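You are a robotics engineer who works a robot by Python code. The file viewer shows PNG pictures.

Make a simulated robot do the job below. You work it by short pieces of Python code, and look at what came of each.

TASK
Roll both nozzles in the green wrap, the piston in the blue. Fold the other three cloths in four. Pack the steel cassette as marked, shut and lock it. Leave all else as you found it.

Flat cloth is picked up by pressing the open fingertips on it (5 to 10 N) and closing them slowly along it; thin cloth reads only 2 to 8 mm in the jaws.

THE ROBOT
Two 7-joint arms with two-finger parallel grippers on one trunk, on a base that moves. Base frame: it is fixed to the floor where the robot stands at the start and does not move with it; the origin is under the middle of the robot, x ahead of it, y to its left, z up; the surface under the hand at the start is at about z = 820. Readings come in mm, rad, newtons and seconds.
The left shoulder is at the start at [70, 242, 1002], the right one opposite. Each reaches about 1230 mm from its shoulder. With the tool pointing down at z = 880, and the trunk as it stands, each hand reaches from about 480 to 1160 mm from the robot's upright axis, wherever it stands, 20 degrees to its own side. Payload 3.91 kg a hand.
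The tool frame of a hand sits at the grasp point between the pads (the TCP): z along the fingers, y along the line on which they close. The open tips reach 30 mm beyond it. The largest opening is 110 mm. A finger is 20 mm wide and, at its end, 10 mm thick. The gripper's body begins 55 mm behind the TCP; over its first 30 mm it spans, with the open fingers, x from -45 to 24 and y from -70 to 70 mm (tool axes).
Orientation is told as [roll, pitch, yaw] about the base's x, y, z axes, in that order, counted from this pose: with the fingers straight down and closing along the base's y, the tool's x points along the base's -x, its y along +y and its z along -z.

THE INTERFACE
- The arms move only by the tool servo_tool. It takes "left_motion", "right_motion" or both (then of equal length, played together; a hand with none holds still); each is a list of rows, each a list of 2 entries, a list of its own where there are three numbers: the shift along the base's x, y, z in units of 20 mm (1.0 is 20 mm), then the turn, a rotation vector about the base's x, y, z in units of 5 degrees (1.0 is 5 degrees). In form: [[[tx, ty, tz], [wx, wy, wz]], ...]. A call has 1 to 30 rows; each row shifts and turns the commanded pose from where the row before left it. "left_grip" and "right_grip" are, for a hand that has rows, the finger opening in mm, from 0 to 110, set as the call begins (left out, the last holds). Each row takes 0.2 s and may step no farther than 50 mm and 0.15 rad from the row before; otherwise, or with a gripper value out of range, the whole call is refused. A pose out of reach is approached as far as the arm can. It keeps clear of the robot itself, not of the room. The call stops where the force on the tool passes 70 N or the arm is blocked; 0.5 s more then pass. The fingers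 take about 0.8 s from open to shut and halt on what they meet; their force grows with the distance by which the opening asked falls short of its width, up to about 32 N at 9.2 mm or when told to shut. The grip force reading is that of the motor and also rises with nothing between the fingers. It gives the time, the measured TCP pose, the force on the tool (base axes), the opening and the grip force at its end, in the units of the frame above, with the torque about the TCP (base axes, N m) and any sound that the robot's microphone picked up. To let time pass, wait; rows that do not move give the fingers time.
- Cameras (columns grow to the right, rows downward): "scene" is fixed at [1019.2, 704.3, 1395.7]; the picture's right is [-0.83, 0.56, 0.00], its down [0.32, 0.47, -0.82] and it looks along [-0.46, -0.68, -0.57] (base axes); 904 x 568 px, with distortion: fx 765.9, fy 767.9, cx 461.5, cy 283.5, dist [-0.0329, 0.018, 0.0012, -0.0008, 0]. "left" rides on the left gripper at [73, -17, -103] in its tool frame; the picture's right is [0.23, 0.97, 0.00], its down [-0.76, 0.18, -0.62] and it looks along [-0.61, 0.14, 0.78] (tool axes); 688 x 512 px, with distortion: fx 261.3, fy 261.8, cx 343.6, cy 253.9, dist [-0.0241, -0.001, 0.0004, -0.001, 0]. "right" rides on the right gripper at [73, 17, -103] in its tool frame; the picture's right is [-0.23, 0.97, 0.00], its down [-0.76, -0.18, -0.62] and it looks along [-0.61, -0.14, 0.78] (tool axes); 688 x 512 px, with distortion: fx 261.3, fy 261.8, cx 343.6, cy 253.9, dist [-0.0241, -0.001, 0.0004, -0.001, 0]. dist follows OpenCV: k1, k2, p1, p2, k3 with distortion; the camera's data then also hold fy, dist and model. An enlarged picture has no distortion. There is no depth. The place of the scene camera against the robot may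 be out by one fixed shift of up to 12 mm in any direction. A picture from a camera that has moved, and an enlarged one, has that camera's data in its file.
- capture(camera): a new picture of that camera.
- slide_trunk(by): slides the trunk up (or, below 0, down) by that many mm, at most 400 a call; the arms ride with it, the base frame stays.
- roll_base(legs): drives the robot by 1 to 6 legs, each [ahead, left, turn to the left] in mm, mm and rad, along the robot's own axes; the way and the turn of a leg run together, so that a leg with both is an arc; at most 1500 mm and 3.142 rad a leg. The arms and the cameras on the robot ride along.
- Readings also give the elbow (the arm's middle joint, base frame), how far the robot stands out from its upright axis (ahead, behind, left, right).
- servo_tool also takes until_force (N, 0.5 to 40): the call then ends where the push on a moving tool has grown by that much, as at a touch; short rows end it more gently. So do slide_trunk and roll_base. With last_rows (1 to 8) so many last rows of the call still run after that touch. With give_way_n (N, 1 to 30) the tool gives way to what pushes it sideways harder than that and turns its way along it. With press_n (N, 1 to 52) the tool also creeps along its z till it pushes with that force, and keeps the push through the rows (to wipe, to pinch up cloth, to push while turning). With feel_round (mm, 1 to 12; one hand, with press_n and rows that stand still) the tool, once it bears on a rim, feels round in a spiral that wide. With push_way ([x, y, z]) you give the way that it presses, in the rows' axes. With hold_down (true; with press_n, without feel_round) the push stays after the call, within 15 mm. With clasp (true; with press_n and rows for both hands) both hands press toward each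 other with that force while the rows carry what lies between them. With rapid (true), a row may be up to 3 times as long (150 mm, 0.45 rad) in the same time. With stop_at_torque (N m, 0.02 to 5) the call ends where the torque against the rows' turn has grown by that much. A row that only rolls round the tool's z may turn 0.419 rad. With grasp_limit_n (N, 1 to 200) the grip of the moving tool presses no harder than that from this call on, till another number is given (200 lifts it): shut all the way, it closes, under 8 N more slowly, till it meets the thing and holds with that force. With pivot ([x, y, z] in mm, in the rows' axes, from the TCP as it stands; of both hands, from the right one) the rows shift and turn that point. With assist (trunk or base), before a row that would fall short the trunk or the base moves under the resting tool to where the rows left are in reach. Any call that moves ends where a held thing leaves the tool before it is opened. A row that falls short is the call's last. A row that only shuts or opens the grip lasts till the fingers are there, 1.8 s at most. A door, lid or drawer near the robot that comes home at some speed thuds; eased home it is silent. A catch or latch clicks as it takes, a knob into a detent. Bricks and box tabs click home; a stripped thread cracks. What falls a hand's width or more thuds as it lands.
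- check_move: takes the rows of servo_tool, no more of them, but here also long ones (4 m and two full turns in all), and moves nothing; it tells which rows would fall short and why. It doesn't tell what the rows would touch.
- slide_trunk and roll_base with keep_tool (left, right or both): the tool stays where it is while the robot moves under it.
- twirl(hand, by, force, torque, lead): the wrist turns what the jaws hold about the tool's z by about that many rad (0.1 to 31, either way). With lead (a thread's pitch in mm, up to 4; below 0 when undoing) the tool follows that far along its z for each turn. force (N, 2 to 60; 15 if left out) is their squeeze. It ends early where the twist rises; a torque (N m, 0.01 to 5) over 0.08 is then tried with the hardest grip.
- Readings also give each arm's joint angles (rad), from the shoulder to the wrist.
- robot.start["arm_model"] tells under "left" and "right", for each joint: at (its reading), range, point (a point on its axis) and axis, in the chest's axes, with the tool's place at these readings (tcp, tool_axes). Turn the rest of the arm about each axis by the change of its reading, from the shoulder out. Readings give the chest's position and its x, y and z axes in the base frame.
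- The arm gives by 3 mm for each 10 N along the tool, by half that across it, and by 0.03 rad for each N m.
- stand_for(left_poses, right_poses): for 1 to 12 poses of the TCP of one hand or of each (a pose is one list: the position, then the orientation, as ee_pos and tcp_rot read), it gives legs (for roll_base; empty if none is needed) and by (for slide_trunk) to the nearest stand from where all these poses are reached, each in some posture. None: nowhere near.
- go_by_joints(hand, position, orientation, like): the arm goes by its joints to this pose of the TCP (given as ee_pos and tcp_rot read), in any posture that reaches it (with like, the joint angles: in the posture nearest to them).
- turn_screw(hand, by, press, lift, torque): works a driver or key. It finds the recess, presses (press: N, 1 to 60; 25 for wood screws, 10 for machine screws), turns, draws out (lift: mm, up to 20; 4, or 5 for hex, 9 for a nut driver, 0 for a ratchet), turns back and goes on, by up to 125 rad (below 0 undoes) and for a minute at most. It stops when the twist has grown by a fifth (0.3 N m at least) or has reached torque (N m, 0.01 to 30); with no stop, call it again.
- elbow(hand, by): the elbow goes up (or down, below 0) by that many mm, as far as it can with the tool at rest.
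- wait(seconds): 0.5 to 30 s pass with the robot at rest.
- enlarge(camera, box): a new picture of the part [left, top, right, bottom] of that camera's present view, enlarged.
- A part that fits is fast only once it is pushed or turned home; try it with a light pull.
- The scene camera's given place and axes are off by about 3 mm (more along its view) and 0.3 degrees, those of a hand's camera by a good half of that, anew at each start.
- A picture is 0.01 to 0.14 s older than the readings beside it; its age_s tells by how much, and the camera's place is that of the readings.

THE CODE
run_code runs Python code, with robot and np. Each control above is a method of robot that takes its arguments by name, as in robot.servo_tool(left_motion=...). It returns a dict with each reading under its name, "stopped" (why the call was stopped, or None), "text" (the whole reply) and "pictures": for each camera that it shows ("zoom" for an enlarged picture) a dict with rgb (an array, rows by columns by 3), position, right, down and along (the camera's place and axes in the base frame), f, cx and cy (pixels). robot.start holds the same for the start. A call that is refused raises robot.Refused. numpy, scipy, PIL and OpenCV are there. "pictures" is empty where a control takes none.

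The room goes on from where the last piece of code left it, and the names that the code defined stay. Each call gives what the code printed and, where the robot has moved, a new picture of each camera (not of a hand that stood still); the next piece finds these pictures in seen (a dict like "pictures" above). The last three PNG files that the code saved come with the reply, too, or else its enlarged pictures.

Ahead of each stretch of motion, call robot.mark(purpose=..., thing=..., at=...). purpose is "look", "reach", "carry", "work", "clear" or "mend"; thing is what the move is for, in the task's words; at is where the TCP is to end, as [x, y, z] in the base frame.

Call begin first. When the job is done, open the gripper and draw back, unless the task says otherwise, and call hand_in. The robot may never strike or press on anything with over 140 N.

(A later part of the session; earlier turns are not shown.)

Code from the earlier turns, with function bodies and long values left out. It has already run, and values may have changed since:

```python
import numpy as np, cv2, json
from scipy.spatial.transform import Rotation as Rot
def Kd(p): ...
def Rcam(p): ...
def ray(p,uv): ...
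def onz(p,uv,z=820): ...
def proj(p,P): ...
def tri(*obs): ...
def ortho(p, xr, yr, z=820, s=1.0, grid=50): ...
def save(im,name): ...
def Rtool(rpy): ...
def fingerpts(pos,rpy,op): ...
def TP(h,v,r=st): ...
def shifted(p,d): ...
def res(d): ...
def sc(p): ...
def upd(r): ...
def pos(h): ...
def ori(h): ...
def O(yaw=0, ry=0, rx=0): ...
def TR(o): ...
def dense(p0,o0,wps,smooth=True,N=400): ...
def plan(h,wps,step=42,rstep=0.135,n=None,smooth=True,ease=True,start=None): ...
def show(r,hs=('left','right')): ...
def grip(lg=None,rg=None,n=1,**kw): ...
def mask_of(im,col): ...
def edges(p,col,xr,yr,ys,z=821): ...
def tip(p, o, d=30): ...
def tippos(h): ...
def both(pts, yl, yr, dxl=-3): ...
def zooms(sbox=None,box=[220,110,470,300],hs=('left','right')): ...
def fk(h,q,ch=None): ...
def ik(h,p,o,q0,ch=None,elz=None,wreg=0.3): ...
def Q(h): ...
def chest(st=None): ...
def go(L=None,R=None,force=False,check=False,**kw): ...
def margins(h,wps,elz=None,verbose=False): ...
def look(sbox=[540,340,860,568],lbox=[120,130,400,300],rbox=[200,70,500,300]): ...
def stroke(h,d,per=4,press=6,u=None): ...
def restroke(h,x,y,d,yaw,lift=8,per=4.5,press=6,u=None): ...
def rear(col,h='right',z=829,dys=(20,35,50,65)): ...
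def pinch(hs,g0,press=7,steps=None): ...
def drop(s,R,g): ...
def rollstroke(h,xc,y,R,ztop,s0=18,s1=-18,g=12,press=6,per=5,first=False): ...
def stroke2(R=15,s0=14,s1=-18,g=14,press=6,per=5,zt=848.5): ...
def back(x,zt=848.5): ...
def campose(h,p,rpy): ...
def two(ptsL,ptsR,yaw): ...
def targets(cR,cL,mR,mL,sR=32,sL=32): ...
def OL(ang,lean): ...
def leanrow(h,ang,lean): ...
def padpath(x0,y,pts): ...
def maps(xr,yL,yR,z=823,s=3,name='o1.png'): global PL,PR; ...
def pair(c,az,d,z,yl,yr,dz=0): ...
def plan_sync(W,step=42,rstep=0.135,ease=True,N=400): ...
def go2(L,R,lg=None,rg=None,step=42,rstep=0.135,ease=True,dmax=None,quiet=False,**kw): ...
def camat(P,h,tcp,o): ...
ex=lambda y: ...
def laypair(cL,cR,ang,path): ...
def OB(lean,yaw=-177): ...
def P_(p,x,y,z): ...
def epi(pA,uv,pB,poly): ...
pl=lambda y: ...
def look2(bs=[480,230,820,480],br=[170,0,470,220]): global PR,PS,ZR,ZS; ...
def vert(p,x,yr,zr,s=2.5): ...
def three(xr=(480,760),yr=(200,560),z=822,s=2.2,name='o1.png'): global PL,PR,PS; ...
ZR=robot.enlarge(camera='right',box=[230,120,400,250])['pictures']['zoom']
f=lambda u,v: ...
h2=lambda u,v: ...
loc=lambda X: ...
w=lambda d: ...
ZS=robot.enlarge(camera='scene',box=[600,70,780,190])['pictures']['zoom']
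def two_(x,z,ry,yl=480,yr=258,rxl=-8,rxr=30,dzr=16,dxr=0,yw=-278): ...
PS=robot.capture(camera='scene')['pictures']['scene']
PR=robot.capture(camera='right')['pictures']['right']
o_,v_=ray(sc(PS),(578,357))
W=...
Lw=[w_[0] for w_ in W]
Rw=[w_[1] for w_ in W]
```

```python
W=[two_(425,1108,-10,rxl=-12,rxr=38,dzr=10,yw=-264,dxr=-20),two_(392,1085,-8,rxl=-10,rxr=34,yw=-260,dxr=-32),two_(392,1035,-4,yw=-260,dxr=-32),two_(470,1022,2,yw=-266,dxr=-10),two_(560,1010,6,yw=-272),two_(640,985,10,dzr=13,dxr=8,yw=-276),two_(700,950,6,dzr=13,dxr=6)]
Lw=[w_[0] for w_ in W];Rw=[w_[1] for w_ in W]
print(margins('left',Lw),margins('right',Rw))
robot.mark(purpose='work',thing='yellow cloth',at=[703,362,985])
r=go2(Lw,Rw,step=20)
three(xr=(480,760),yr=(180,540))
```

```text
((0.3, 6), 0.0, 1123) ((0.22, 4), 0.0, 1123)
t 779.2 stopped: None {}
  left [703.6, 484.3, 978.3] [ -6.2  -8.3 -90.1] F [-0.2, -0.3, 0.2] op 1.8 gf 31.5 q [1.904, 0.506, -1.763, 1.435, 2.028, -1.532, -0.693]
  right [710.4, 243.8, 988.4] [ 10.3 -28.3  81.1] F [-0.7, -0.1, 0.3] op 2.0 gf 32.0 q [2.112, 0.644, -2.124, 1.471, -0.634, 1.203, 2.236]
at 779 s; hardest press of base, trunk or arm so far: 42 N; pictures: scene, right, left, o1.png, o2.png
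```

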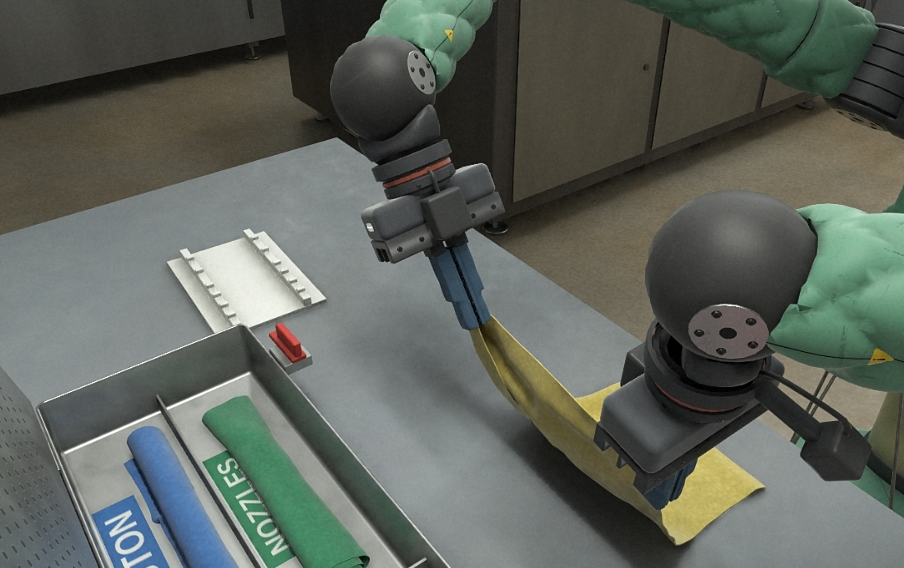

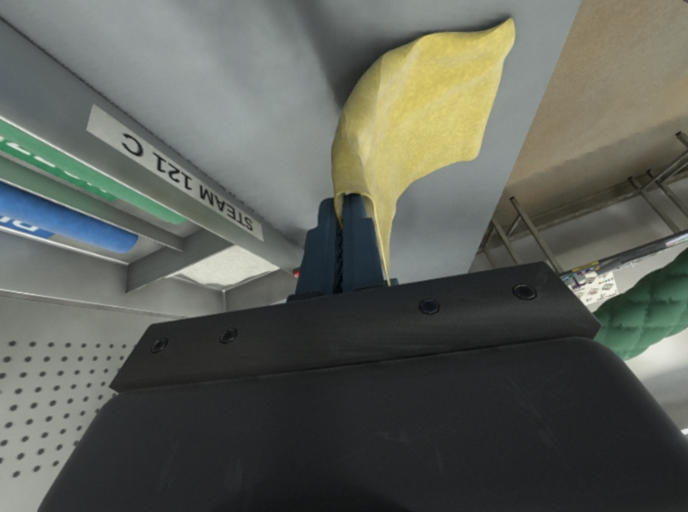

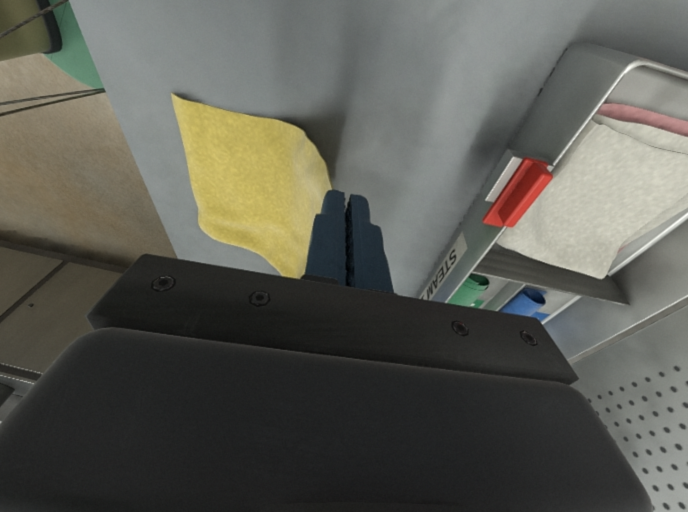

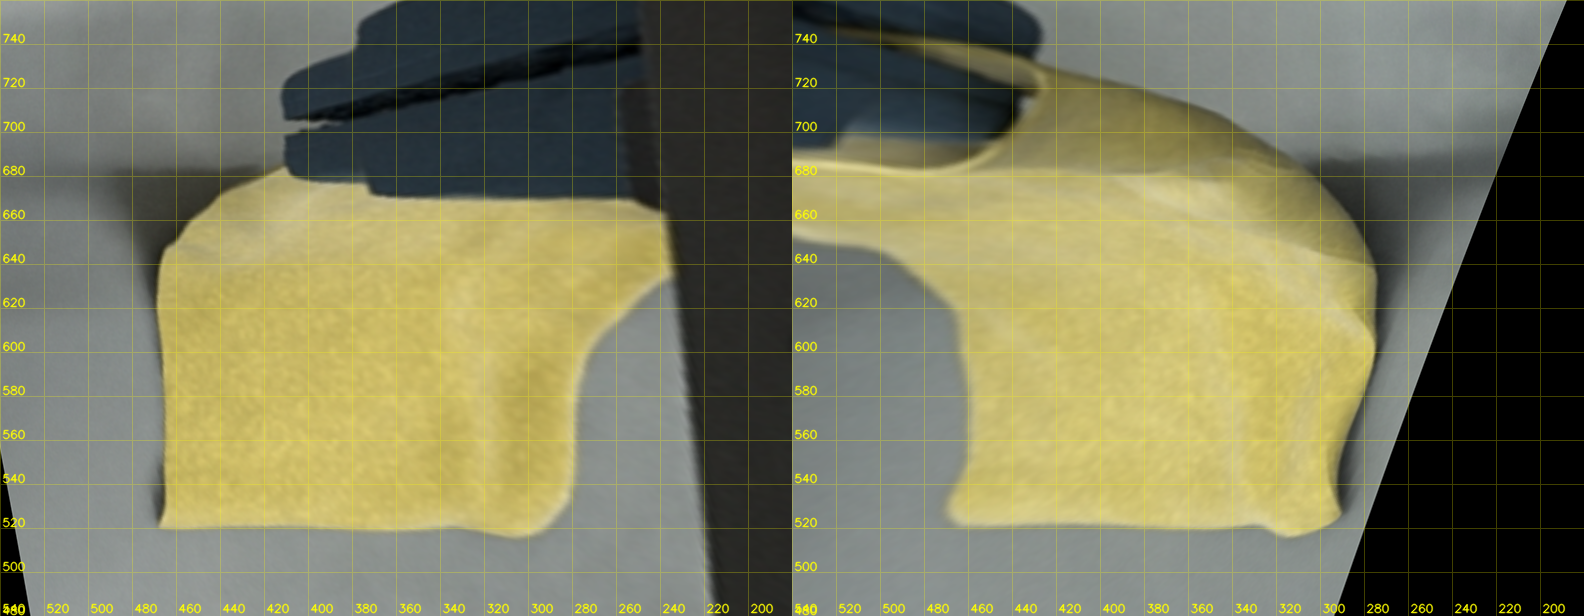

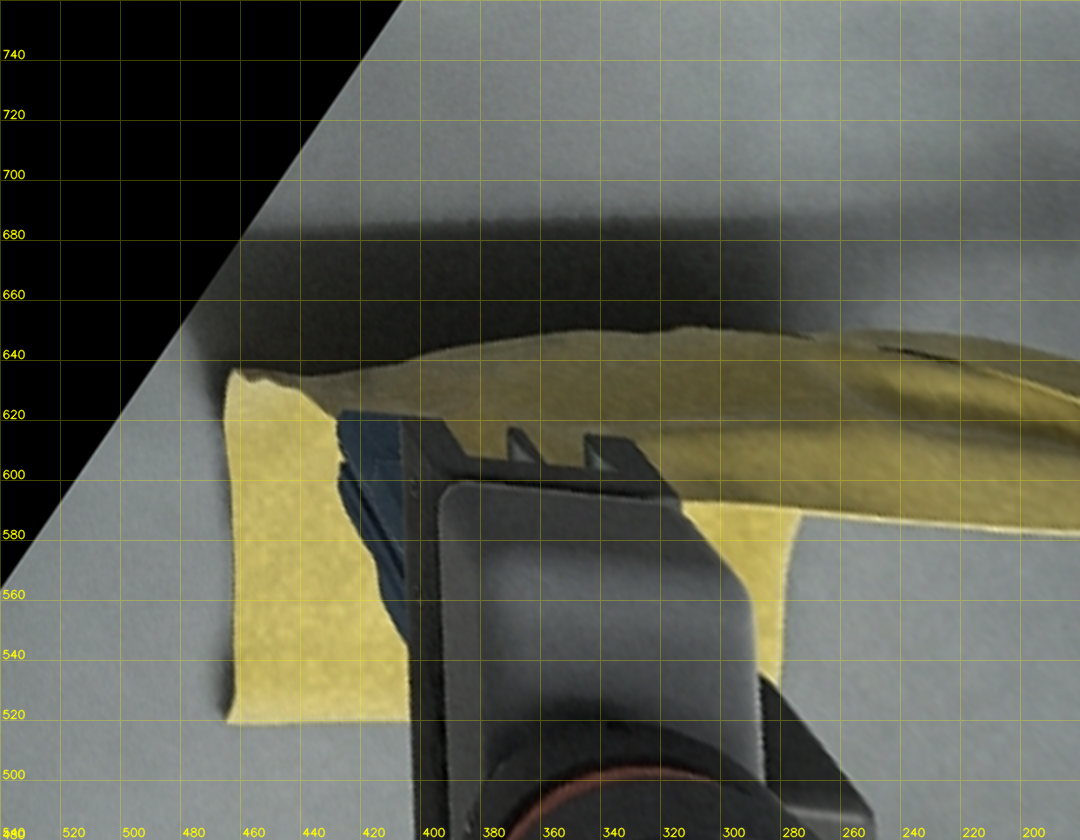

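```python
robot.mark(purpose='mend',thing='yellow cloth',at=[620,300,1020])
Lw=[tip([690,480,1040],O(-90,-2,-14)),tip([655,475,1160],O(-90,-10,-28)),tip([625,465,1250],O(-90,-14,-38))]
Rw=[tip([692,268,1015],O(-275,2,36)),tip([660,305,1035],O(-272,0,48)),tip([625,385,1040],O(-270,0,60))]
print(margins('left',Lw),margins('right',Rw))
r=go2(Lw,Rw,step=26)
Rw=[tip([625,355,1040],O(-262,0,62)),tip([625,325,1025],O(-180,0,66)),tip([625,320,1005],O(-90,0,74))]
r=grip(rg=30,n=2)
r=go(R=Rw,rg=30,rstep=0.14)
r=upd(robot.wait(seconds=1.5))
look2(bs=[560,200,900,480])
```

```text
((0.41, 6), 0.0, 1124) ((0.61, 7), 0.0, 1124)
t 782.4 stopped: None {}
  left [617.9, 481.6, 1269.6] [ 13.7 -37.3 -89.7] F [-0.8, -3.6, -9.7] op 1.8 gf 31.8 q [2.094, 0.689, -1.499, 1.602, 2.126, -1.262, -0.48]
  right [625.1, 359.5, 1058.2] [  0.6 -60.7  89.5] F [-0.1, 4.1, 9.7] op 2.0 gf 31.7 q [2.016, 0.771, -1.88, 1.759, -0.419, 0.754, 2.114]
t 783.6 stopped: None {}
  right [624.4, 359.4, 1057.9] [  0.2 -60.9  89.7] F [-0.6, 1.1, 0.8] op 30.0 gf 0.0 q [2.014, 0.773, -1.878, 1.765, -0.421, 0.747, 2.112]
t 789.3 stopped: None {}
  right [625.6, 290.2, 1010.4] [  2.1  74.7 -87.9] F [-0.6, 1.9, 1.9] op 30.0 gf 0.1 q [1.283, 0.871, -1.059, 1.792, -0.782, 0.906, -0.911]
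ELBOW {'right': 917.0} []
at 791 s; hardest press of base, trunk or arm so far: 42 N; pictures: scene, right, left, zs.png, r.png
```

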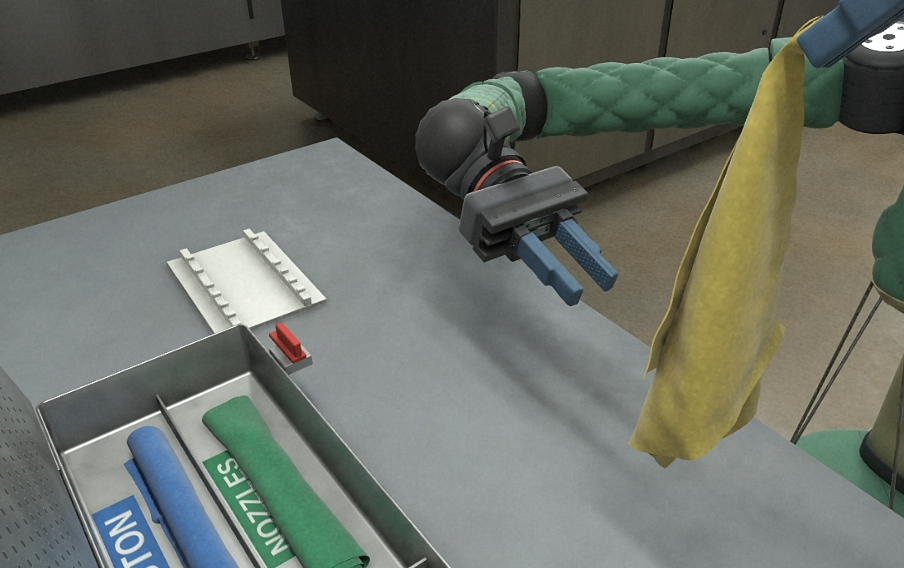

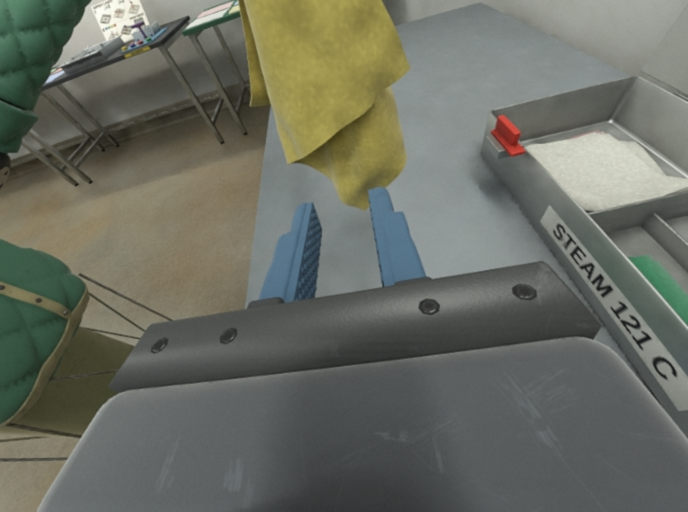

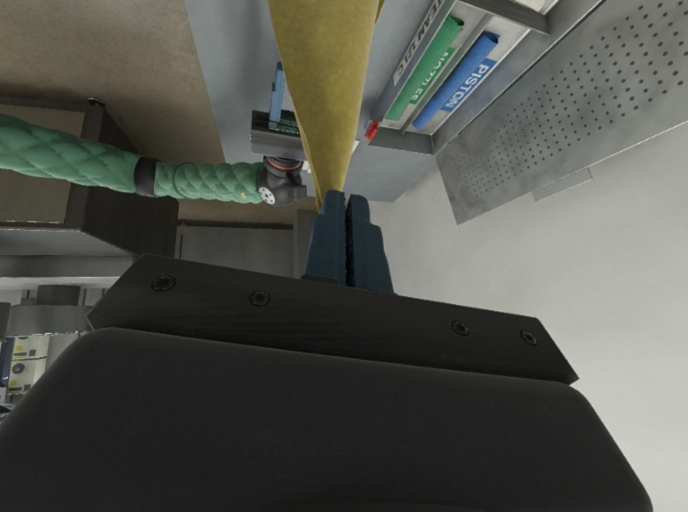

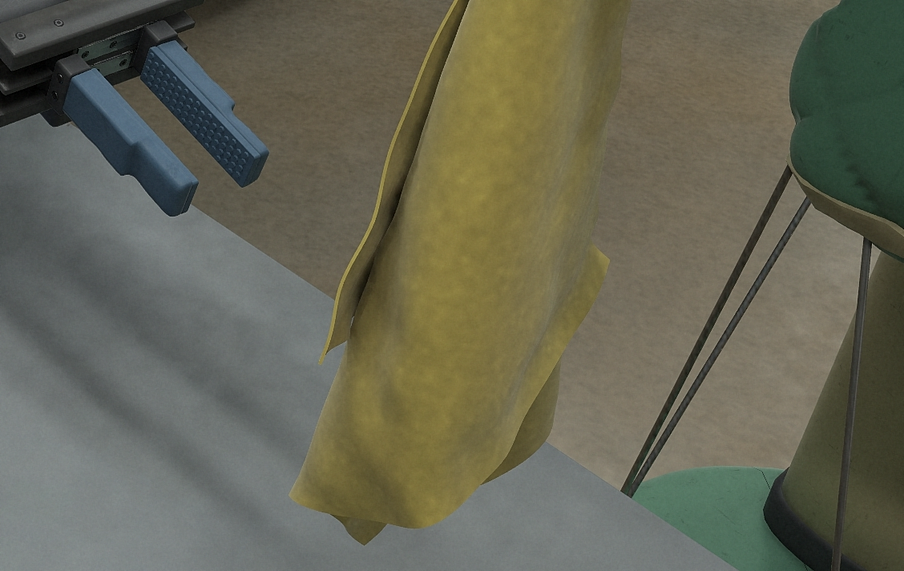

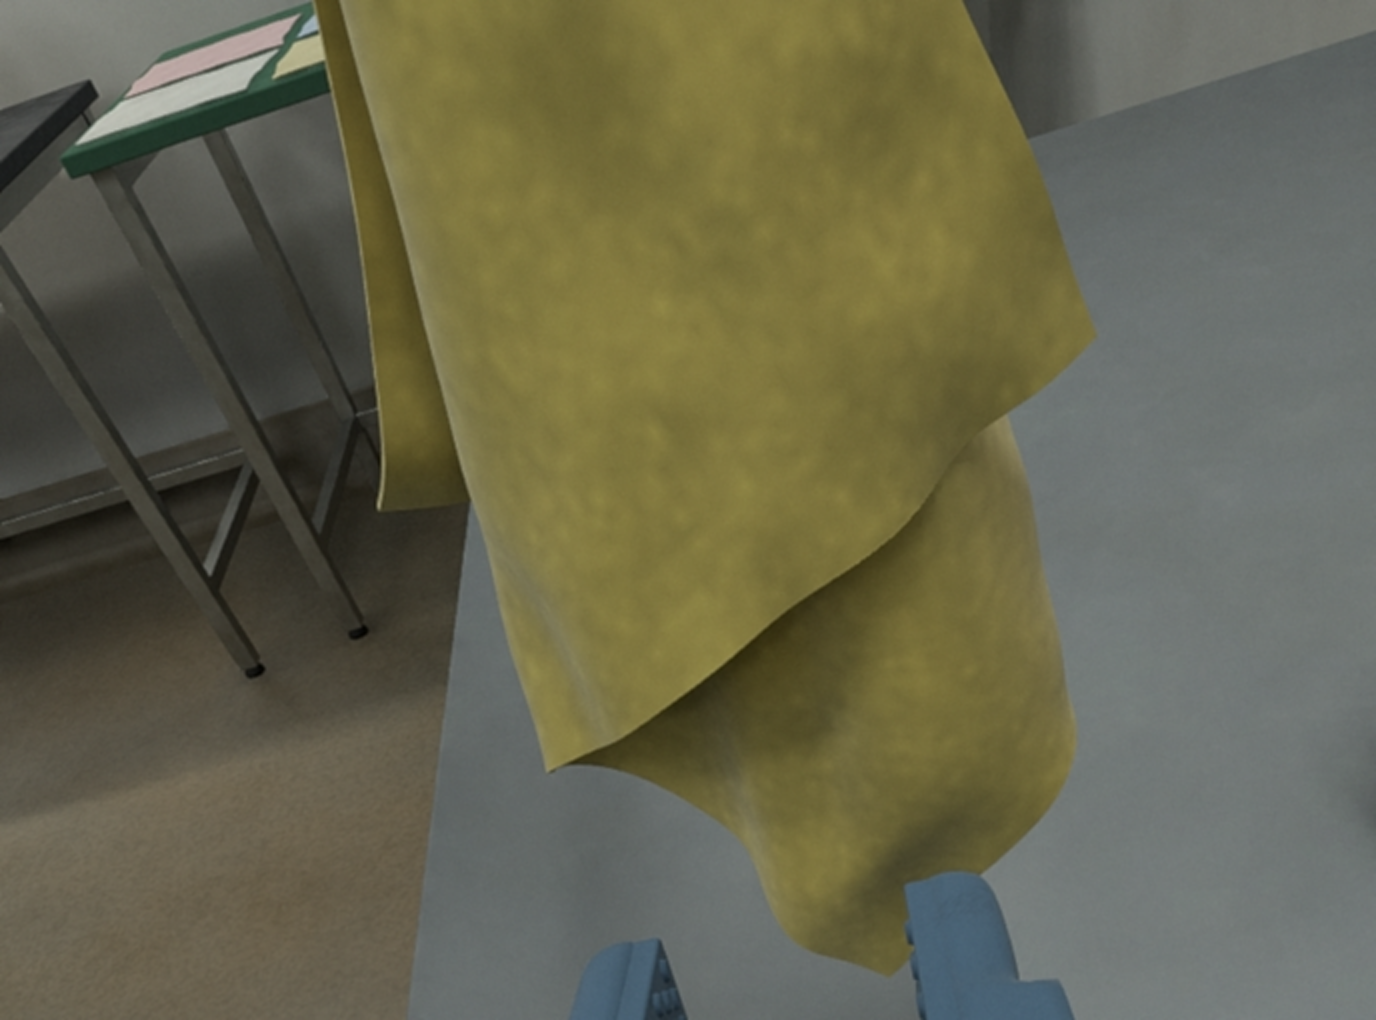

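```python
print(r['right_elbow'])
S_=sc(ZS);Bc,e=tri((S_,(321,364)),(ZR,h2(1097,335)));print(Bc,e,np.linalg.norm(Bc-tippos('left')))
for uv in[(1000,415),(900,530)]: print(epi(ZR,h2(*uv),S_,[(321,364),(327,352),(346,341),(380,320),(420,290)]))
for uv in[(1070,255),(1040,170),(1000,80)]: print(epi(ZR,h2(*uv),S_,[(321,364),(332,315),(345,275),(375,215),(388,160),(415,90)]))
o0=O(-90,-14,-38)
for a_,o in[('rigid',Rot.from_euler('z',-70,degrees=True)*o0),('b',O(-160,15,-32)),('c',O(-160,5,-34)),('d',O(-160,22,-28))]:
    print(a_,TR(o)[:,2].round(2),margins('left',[tip([630,465,1222],o)]))
```

```text
[278.0, -231.0, 917.0]
[ 690.26255634  438.49680535 1022.0239269 ] [0.31424418159842143, 0.3142441815983614] 238.57349445311462
(array([ 672.2,  430.8, 1016.5]), 0.0, array([339., 345.]))
(array([ 652.1,  422.3, 1005.7]), 0.0, array([357., 334.]))
(array([ 685.8,  436. , 1035.1]), 0.0, array([329., 327.]))
(array([ 681. ,  433.8, 1047.7]), 0.0, array([340., 291.]))
(array([ 675.6,  432.9, 1059.5]), 0.0, array([354., 257.]))
rigid [-0.48 -0.43 -0.76] ((0.0, 6), 0.0, 1124)
b [-0.26 -0.51 -0.82] ((0.17, 6), 0.0, 1124)
c [-0.09 -0.56 -0.83] ((0.31, 6), 0.0, 1124)
d [-0.37 -0.44 -0.82] ((0.02, 6), 0.0, 1124)
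at 791 s; hardest press of base, trunk or arm so far: 42 N; pictures: none, as the robot has not moved
```

```python
robot.mark(purpose='mend',thing='yellow cloth',at=[652,485,1250])
r=go(L=[tip([645,470,1226],O(-168,17,-31))],rstep=0.09,step=12)
r=upd(robot.elbow(hand='right',by=220));print(r['right_elbow'],r['right_joint angles'])
r=upd(robot.wait(seconds=1.5))
look2(bs=[560,200,900,480])
```

```text
t 794.7 stopped: None {}
  left [653.8, 484.3, 1251.0] [  29.1  -20.8 -178. ] F [0.1, 0.1, -0.2] op 1.8 gf 31.6 q [1.878, 0.485, -1.255, 1.234, 2.302, -1.833, -1.96]
[258.0, -239.0, 1132.0] [1.969, 0.895, -1.979, 1.796, -0.026, 0.714, -1.496]
at 799 s; hardest press of base, trunk or arm so far: 42 N; pictures: scene, left, zs.png, r.png
```

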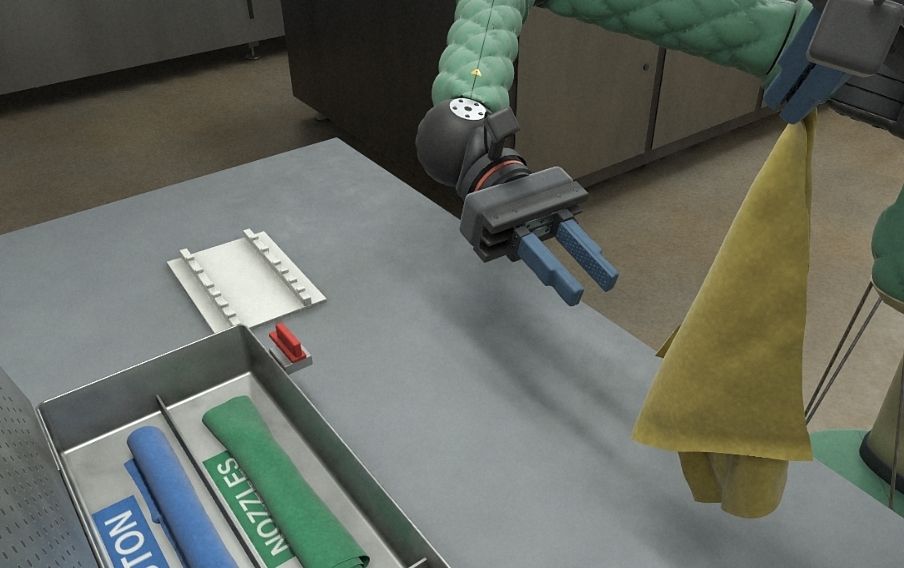

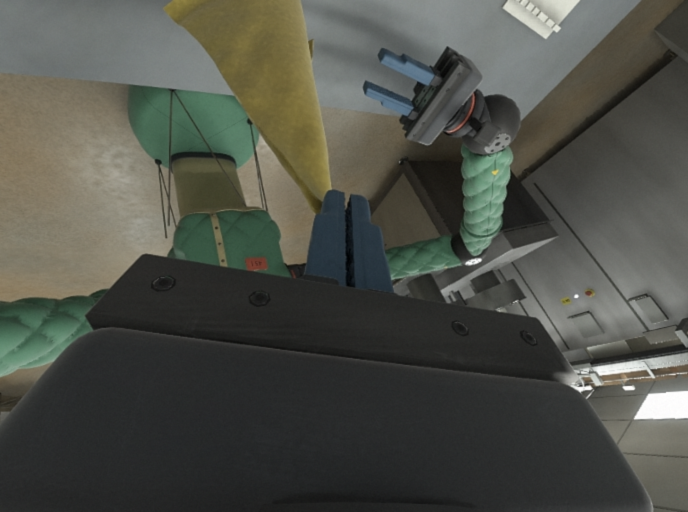

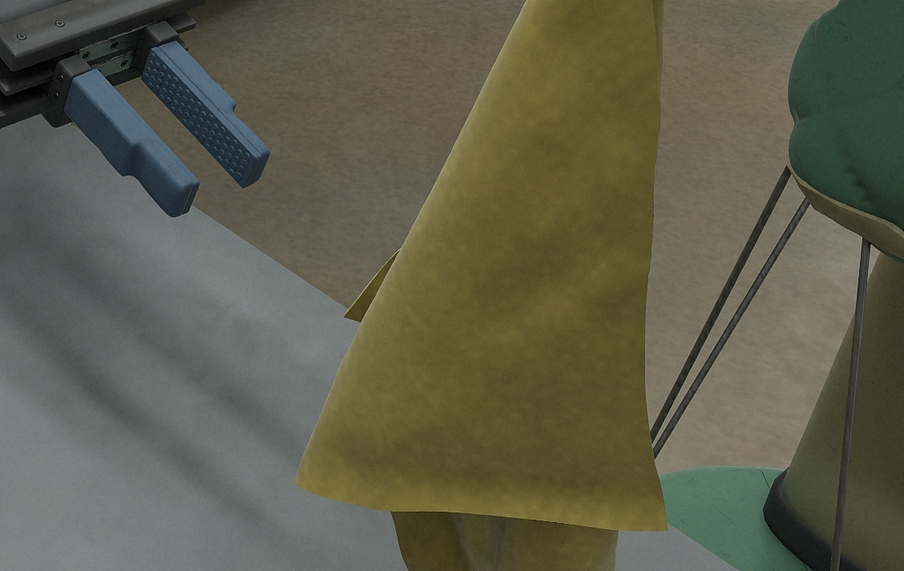

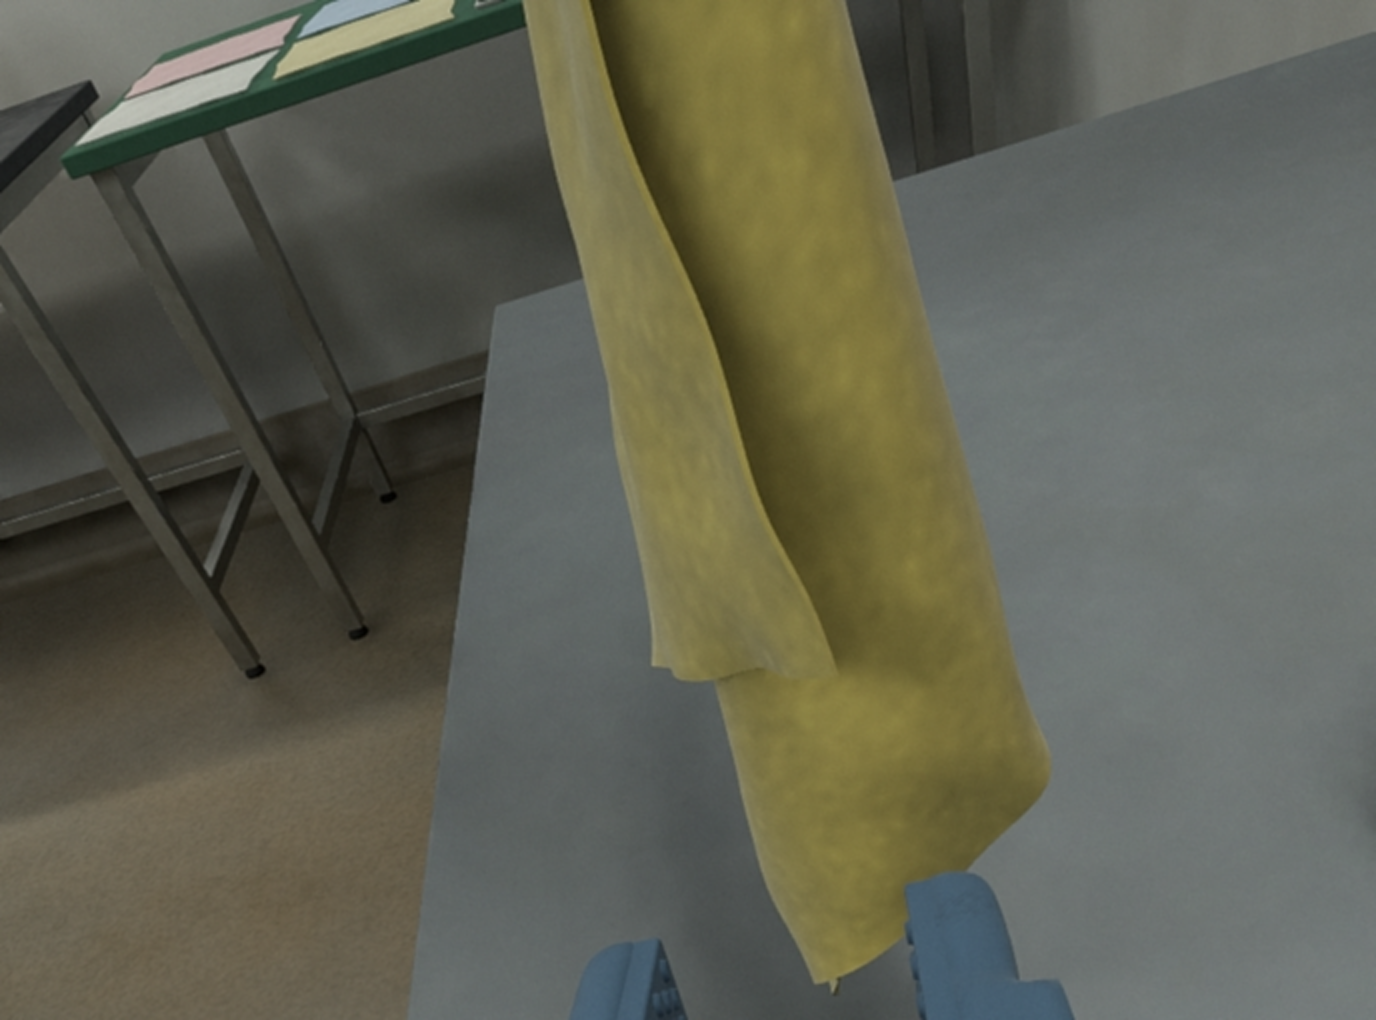

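```python
S_=sc(ZS);Bc,e=tri((S_,(344,317)),(ZR,h2(836,672)));print(Bc,e,np.linalg.norm(Bc-tippos('left')))
V=[epi(S_,uv,ZR,[h2(836,672),h2(815,610),h2(775,530),h2(750,470),h2(720,370),h2(690,280)]) for uv in[(365,290),(385,263),(400,247)]];print(V)
Bt=epi(S_,(361,322),ZR,[h2(836,672),h2(800,678),h2(775,672),h2(755,668),h2(720,678),h2(680,678)]);print(Bt)
n_=np.cross(V[0][0]-Bc,Bt[0]-Bc);print(n_/np.linalg.norm(n_))
print('fold',epi(S_,(296,484),ZR,[h2(1000,600),h2(1050,760),h2(1045,790),h2(1000,835)]))
PLx=robot.capture(camera='left')['pictures']['left'];print(tri((PLx,(312,39)),(S_,(344,317))))
```

```text
[636.24204507 403.03394249 993.35913931] [0.14056798849086377, 0.14056798849066926] 243.0072720820115
[(array([ 633.1,  407.8, 1008.6]), 0.0, array([400., 290.])), (array([ 629.4,  411.6, 1022.6]), 0.0, array([379., 246.])), (array([ 628. ,  415.7, 1032.3]), 0.0, array([367., 209.]))]
(array([631. , 407.3, 991.3]), 0.0, array([404., 338.]))
[-0.65151544 -0.75190661  0.10081709]
fold (array([676.2, 426.2, 944.2]), 0.0, array([524., 388.]))
(array([637.42552684, 404.82498839, 994.49032848]), [0.8439495224007928, 0.8439495224009037])
at 799 s; hardest press of base, trunk or arm so far: 42 N; pictures: none, as the robot has not moved
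```

```python
Bc=np.array([636.8,404,994])
for az_ in(28,20,12):
    o=Rot.from_euler('z',az_,degrees=True)*O(-90,0,72);print(az_,TR(o)[:,2].round(2),margins('right',[tip(Bc+TR(o)@np.array([5,0,22.]),o)]))
oR3=Rot.from_euler('z',26,degrees=True)*O(-90,0,72);Rr=TR(oR3)
pre=Bc+Rr@np.array([5,-2,-8.])
robot.mark(purpose='reach',thing='yellow cloth',at=list((pre-Rr[:,2]*30).round()))
r=go(R=[tip(pre-Rr[:,2]*35,Rot.from_euler('z',18,degrees=True)*O(-90,0,73)),tip(pre,oR3)],step=18,rstep=0.1)
ZR=robot.enlarge(camera='right',box=[250,100,450,250])['pictures']['zoom'];save(ZR['rgb'],'r.png')
ZS=robot.enlarge(camera='scene',box=[590,290,740,400])['pictures']['zoom'];save(ZS['rgb'],'zs.png')
```

```text
28 [-0.45  0.84 -0.31] ((0.6, 3), 0.0, 1124)
20 [-0.33  0.89 -0.31] ((0.6, 3), 0.0, 1124)
12 [-0.2   0.93 -0.31] ((0.59, 3), 0.0, 1124)
t 800.8 stopped: None {}
  right [650.4, 372.1, 1010.8] [ -0.7  72.2 -64.6] F [-0.7, 1.4, 1.0] op 30.0 gf 0.0 q [1.901, 0.628, -1.932, 1.501, -0.009, 1.183, -1.6]
at 801 s; hardest press of base, trunk or arm so far: 42 N; pictures: scene, right, r.png, zs.png
```

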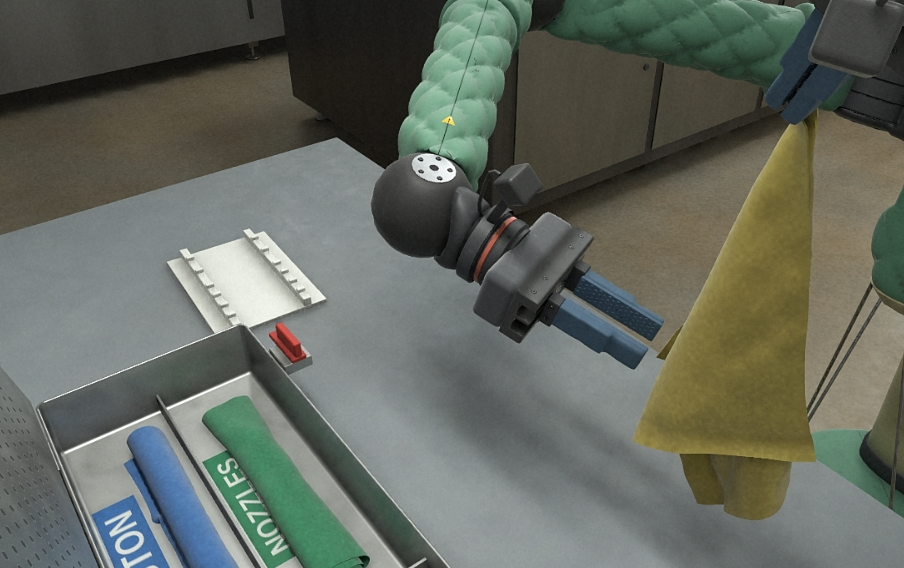

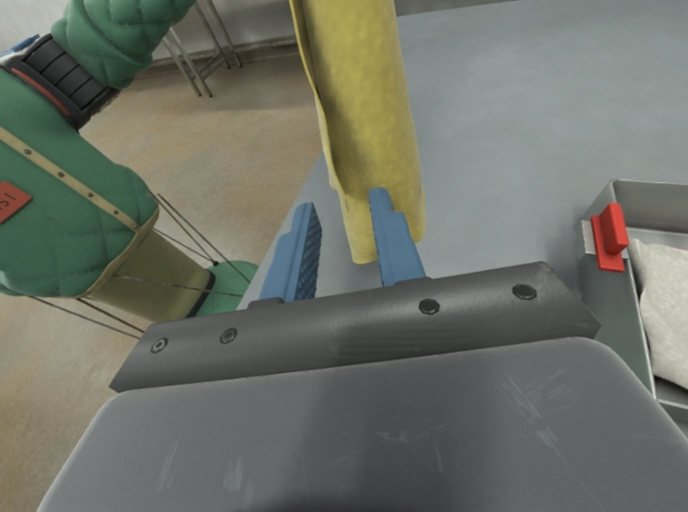

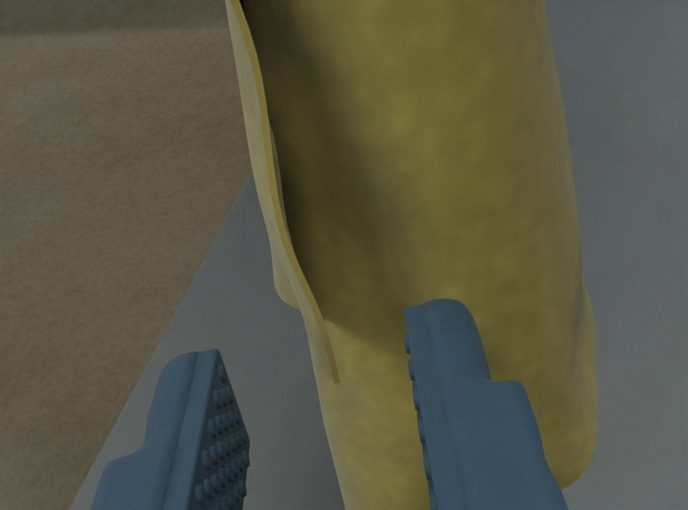

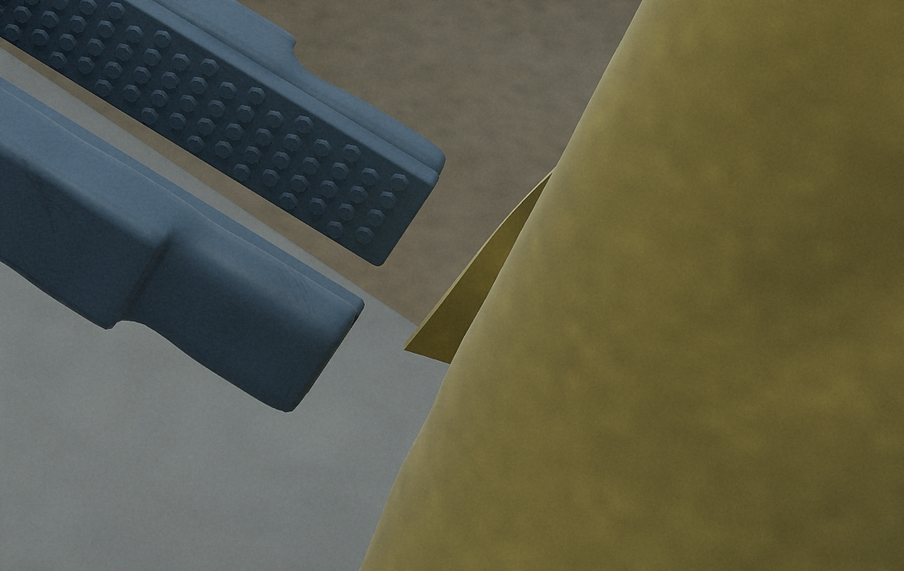

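```python
Bc,e=tri((sc(ZS),(404,349)),(ZR,(338,383)));Rr=TR(ori('right'));tp=tippos('right');c=Rr.T@(Bc-tp);print(Bc,e,c)
r=go(R=[tip(tp+Rr@np.array([c[0]+6,c[1]-3,c[2]+22]),oR3)],step=8)
ZR=robot.enlarge(camera='right',box=[250,120,450,270])['pictures']['zoom'];save(ZR['rgb'],'r0.png')
r=grip(rg=0,n=3)
print(np.linalg.norm(tippos('right')-tippos('left')))
ZR=robot.enlarge(camera='right',box=[250,120,450,270])['pictures']['zoom'];save(ZR['rgb'],'r.png')
```

```text
[636.56795799 404.31170115 992.71484614] [0.04019771937616147, 0.04019771937606927] [-6.50541586  1.77014072  8.86564079]
t 802.1 stopped: None {}
  right [636.4, 397.8, 1000.7] [  0.1  71.8 -64. ] F [-0.8, 0.9, 1.4] op 30.0 gf 0.1 q [1.888, 0.614, -1.922, 1.541, -0.023, 1.126, -1.595]
t 803.7 stopped: None {}
  right [635.8, 398.0, 1000.5] [ -0.1  71.8 -64.1] F [-0.5, 1.1, 1.1] op 2.0 gf 32.2 q [1.888, 0.614, -1.92, 1.543, -0.021, 1.124, -1.595]
241.30274180965083
at 804 s; hardest press of base, trunk or arm so far: 42 N; pictures: scene, right, r0.png, r.png
```

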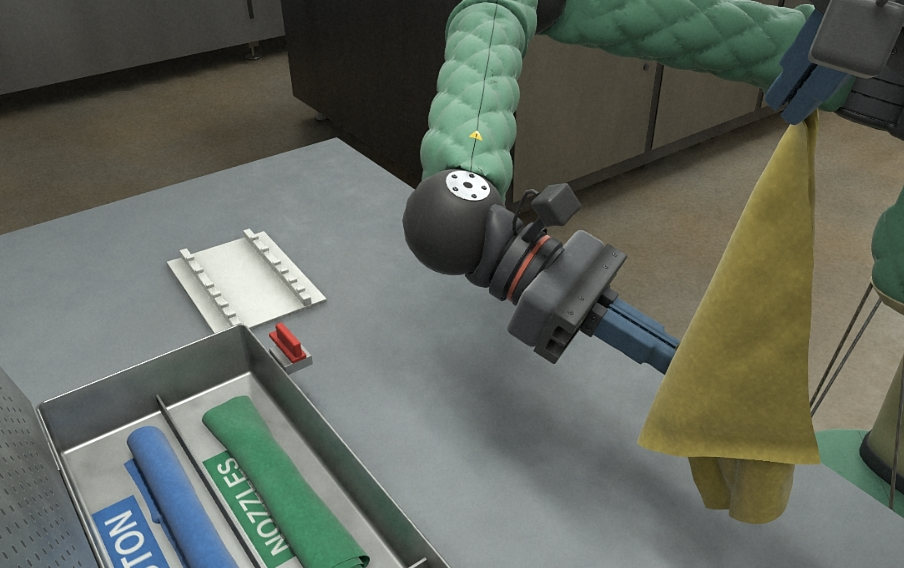

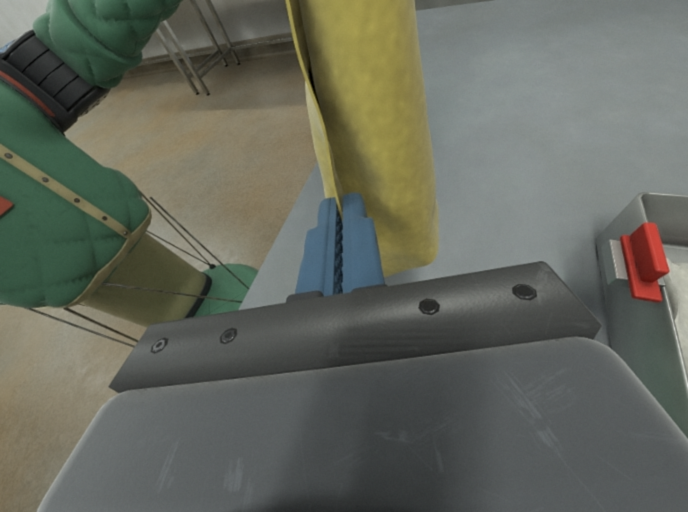

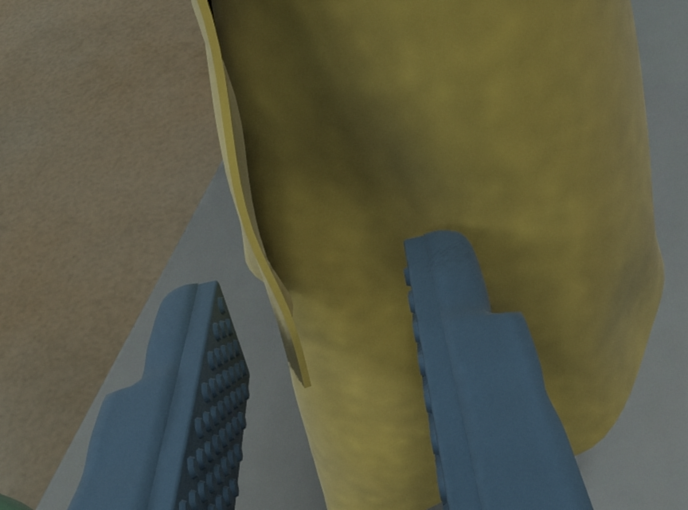

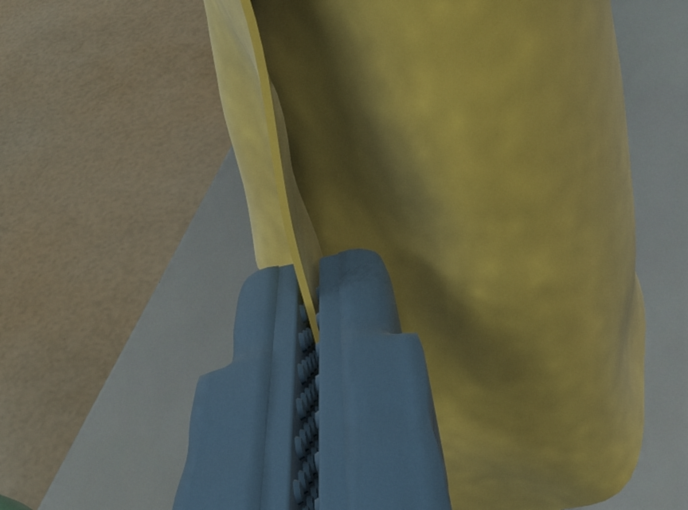

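```python
Lw=[tip([610,485,1200],O(-145,8,-26)),tip([545,490,1150],O(-115,-4,-18)),tip([480,490,1110],O(-90,-10,-10))]
Rw=[tip([598,350,1015],Rot.from_euler('z',17,degrees=True)*O(-90,0,54)),tip([540,275,1060],Rot.from_euler('z',7,degrees=True)*O(-90,-4,32)),tip([480,244,1110],O(-90,-10,14))]
print([np.linalg.norm((a[0]+TR(a[1])[:,2]*30)-(b[0]+TR(b[1])[:,2]*30)) for a,b in zip(Lw,Rw)])
robot.mark(purpose='work',thing='yellow cloth',at=[475,367,1139])
r=go2(Lw,Rw,step=24,rstep=0.11)
r=upd(robot.wait(seconds=1.0))
PS=robot.capture(camera='scene')['pictures']['scene']
save(vert(sc(PS),480,(190,540),(810,1160)),'v.png')
```

```text
[np.float64(229.3338178289456), np.float64(233.13086453749534), np.float64(246.0)]
t 807.8 stopped: None {}
  left [474.7, 495.1, 1138.8] [  9.7  -9.6 -89.8] F [-0.4, 0.1, -0.5] op 1.8 gf 31.9 q [2.14, 0.745, -1.588, 1.993, 1.984, -1.517, -0.284]
  right [475.2, 236.4, 1138.4] [ 10.2  13.9 -90. ] F [-1.0, 0.2, 0.8] op 2.0 gf 31.8 q [2.564, 0.831, -2.117, 2.033, -0.944, 1.236, -0.525]
at 809 s; hardest press of base, trunk or arm so far: 42 N; pictures: scene, right, left, v.png
```

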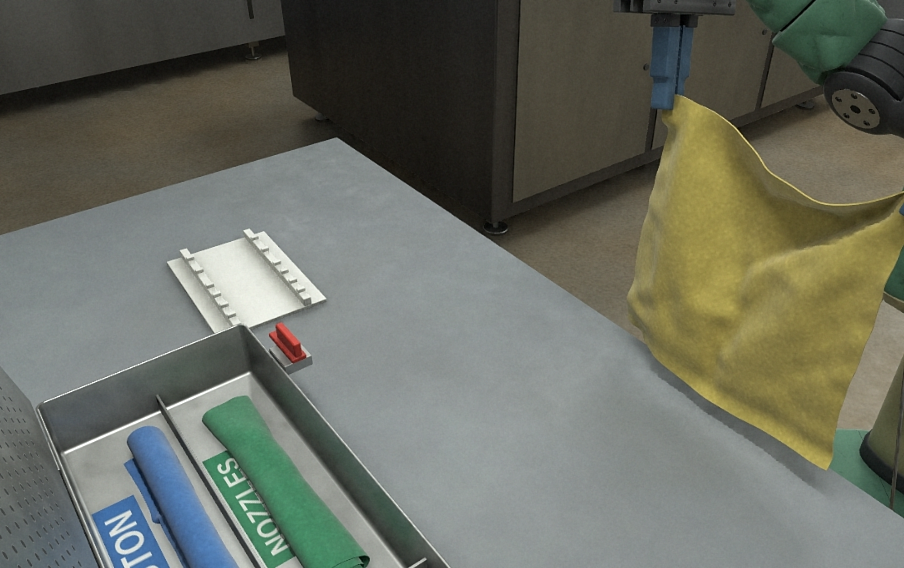

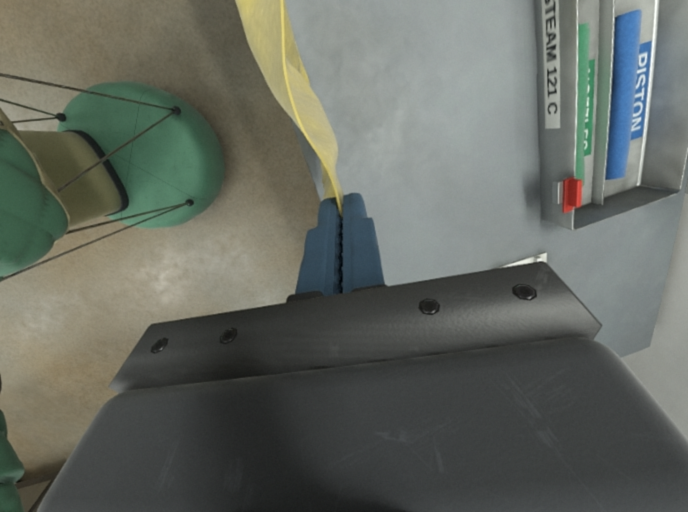

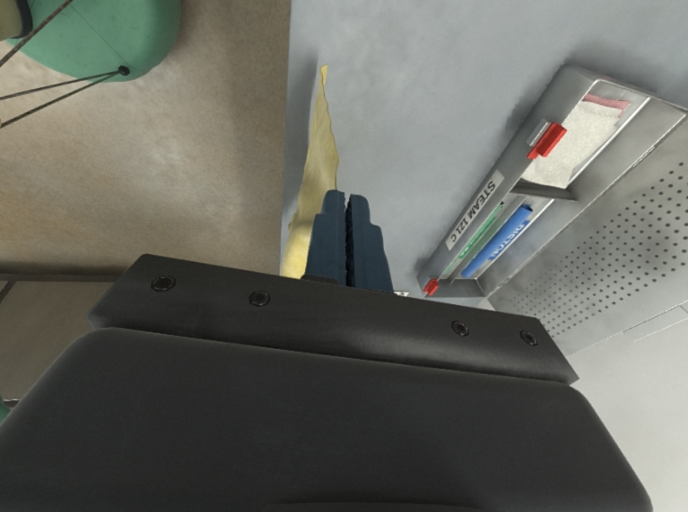

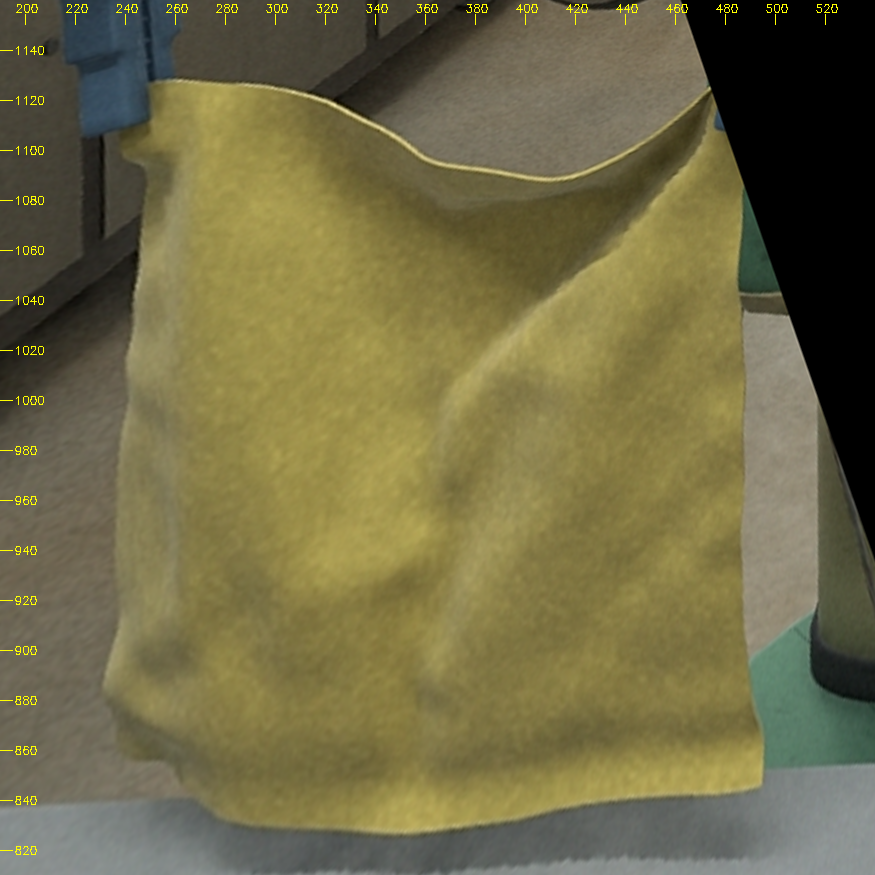

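```python
def two_(x,z,ry,yl=495,yr=240,rxl=-4,rxr=4,dzr=3,dxr=0,yw=-90):
    return tip([x,yl,z],O(-90,ry,rxl)),tip([x+dxr,yr,z+dzr],O(yw,ry,rxr))
W=[two_(430,1104,-10,rxl=-9,rxr=12,yl=492,yr=242),two_(405,1080,-9,rxl=-7,rxr=9),two_(405,1040,-6),two_(470,1028,0),two_(560,1012,6),two_(640,985,10),two_(700,950,6)]
Lw=[w_[0] for w_ in W];Rw=[w_[1] for w_ in W]
robot.mark(purpose='work',thing='yellow cloth',at=[703,367,981])
r=go2(Lw,Rw,step=20)
three(xr=(480,760),yr=(180,540))
```

```text
t 815.0 stopped: None {}
  left [702.6, 497.0, 979.7] [ -5.5  -3.9 -90. ] F [0.3, 0.2, -0.4] op 1.8 gf 31.8 q [1.894, 0.508, -1.738, 1.44, 1.958, -1.6, -0.668]
  right [702.8, 238.5, 983.1] [ -6.2   4.  -89.7] F [-0.4, -0.4, -0.5] op 2.0 gf 32.0 q [2.143, 0.543, -2.135, 1.471, -0.941, 1.431, -0.841]
at 815 s; hardest press of base, trunk or arm so far: 42 N; pictures: scene, right, left, o1.png, o2.png
```

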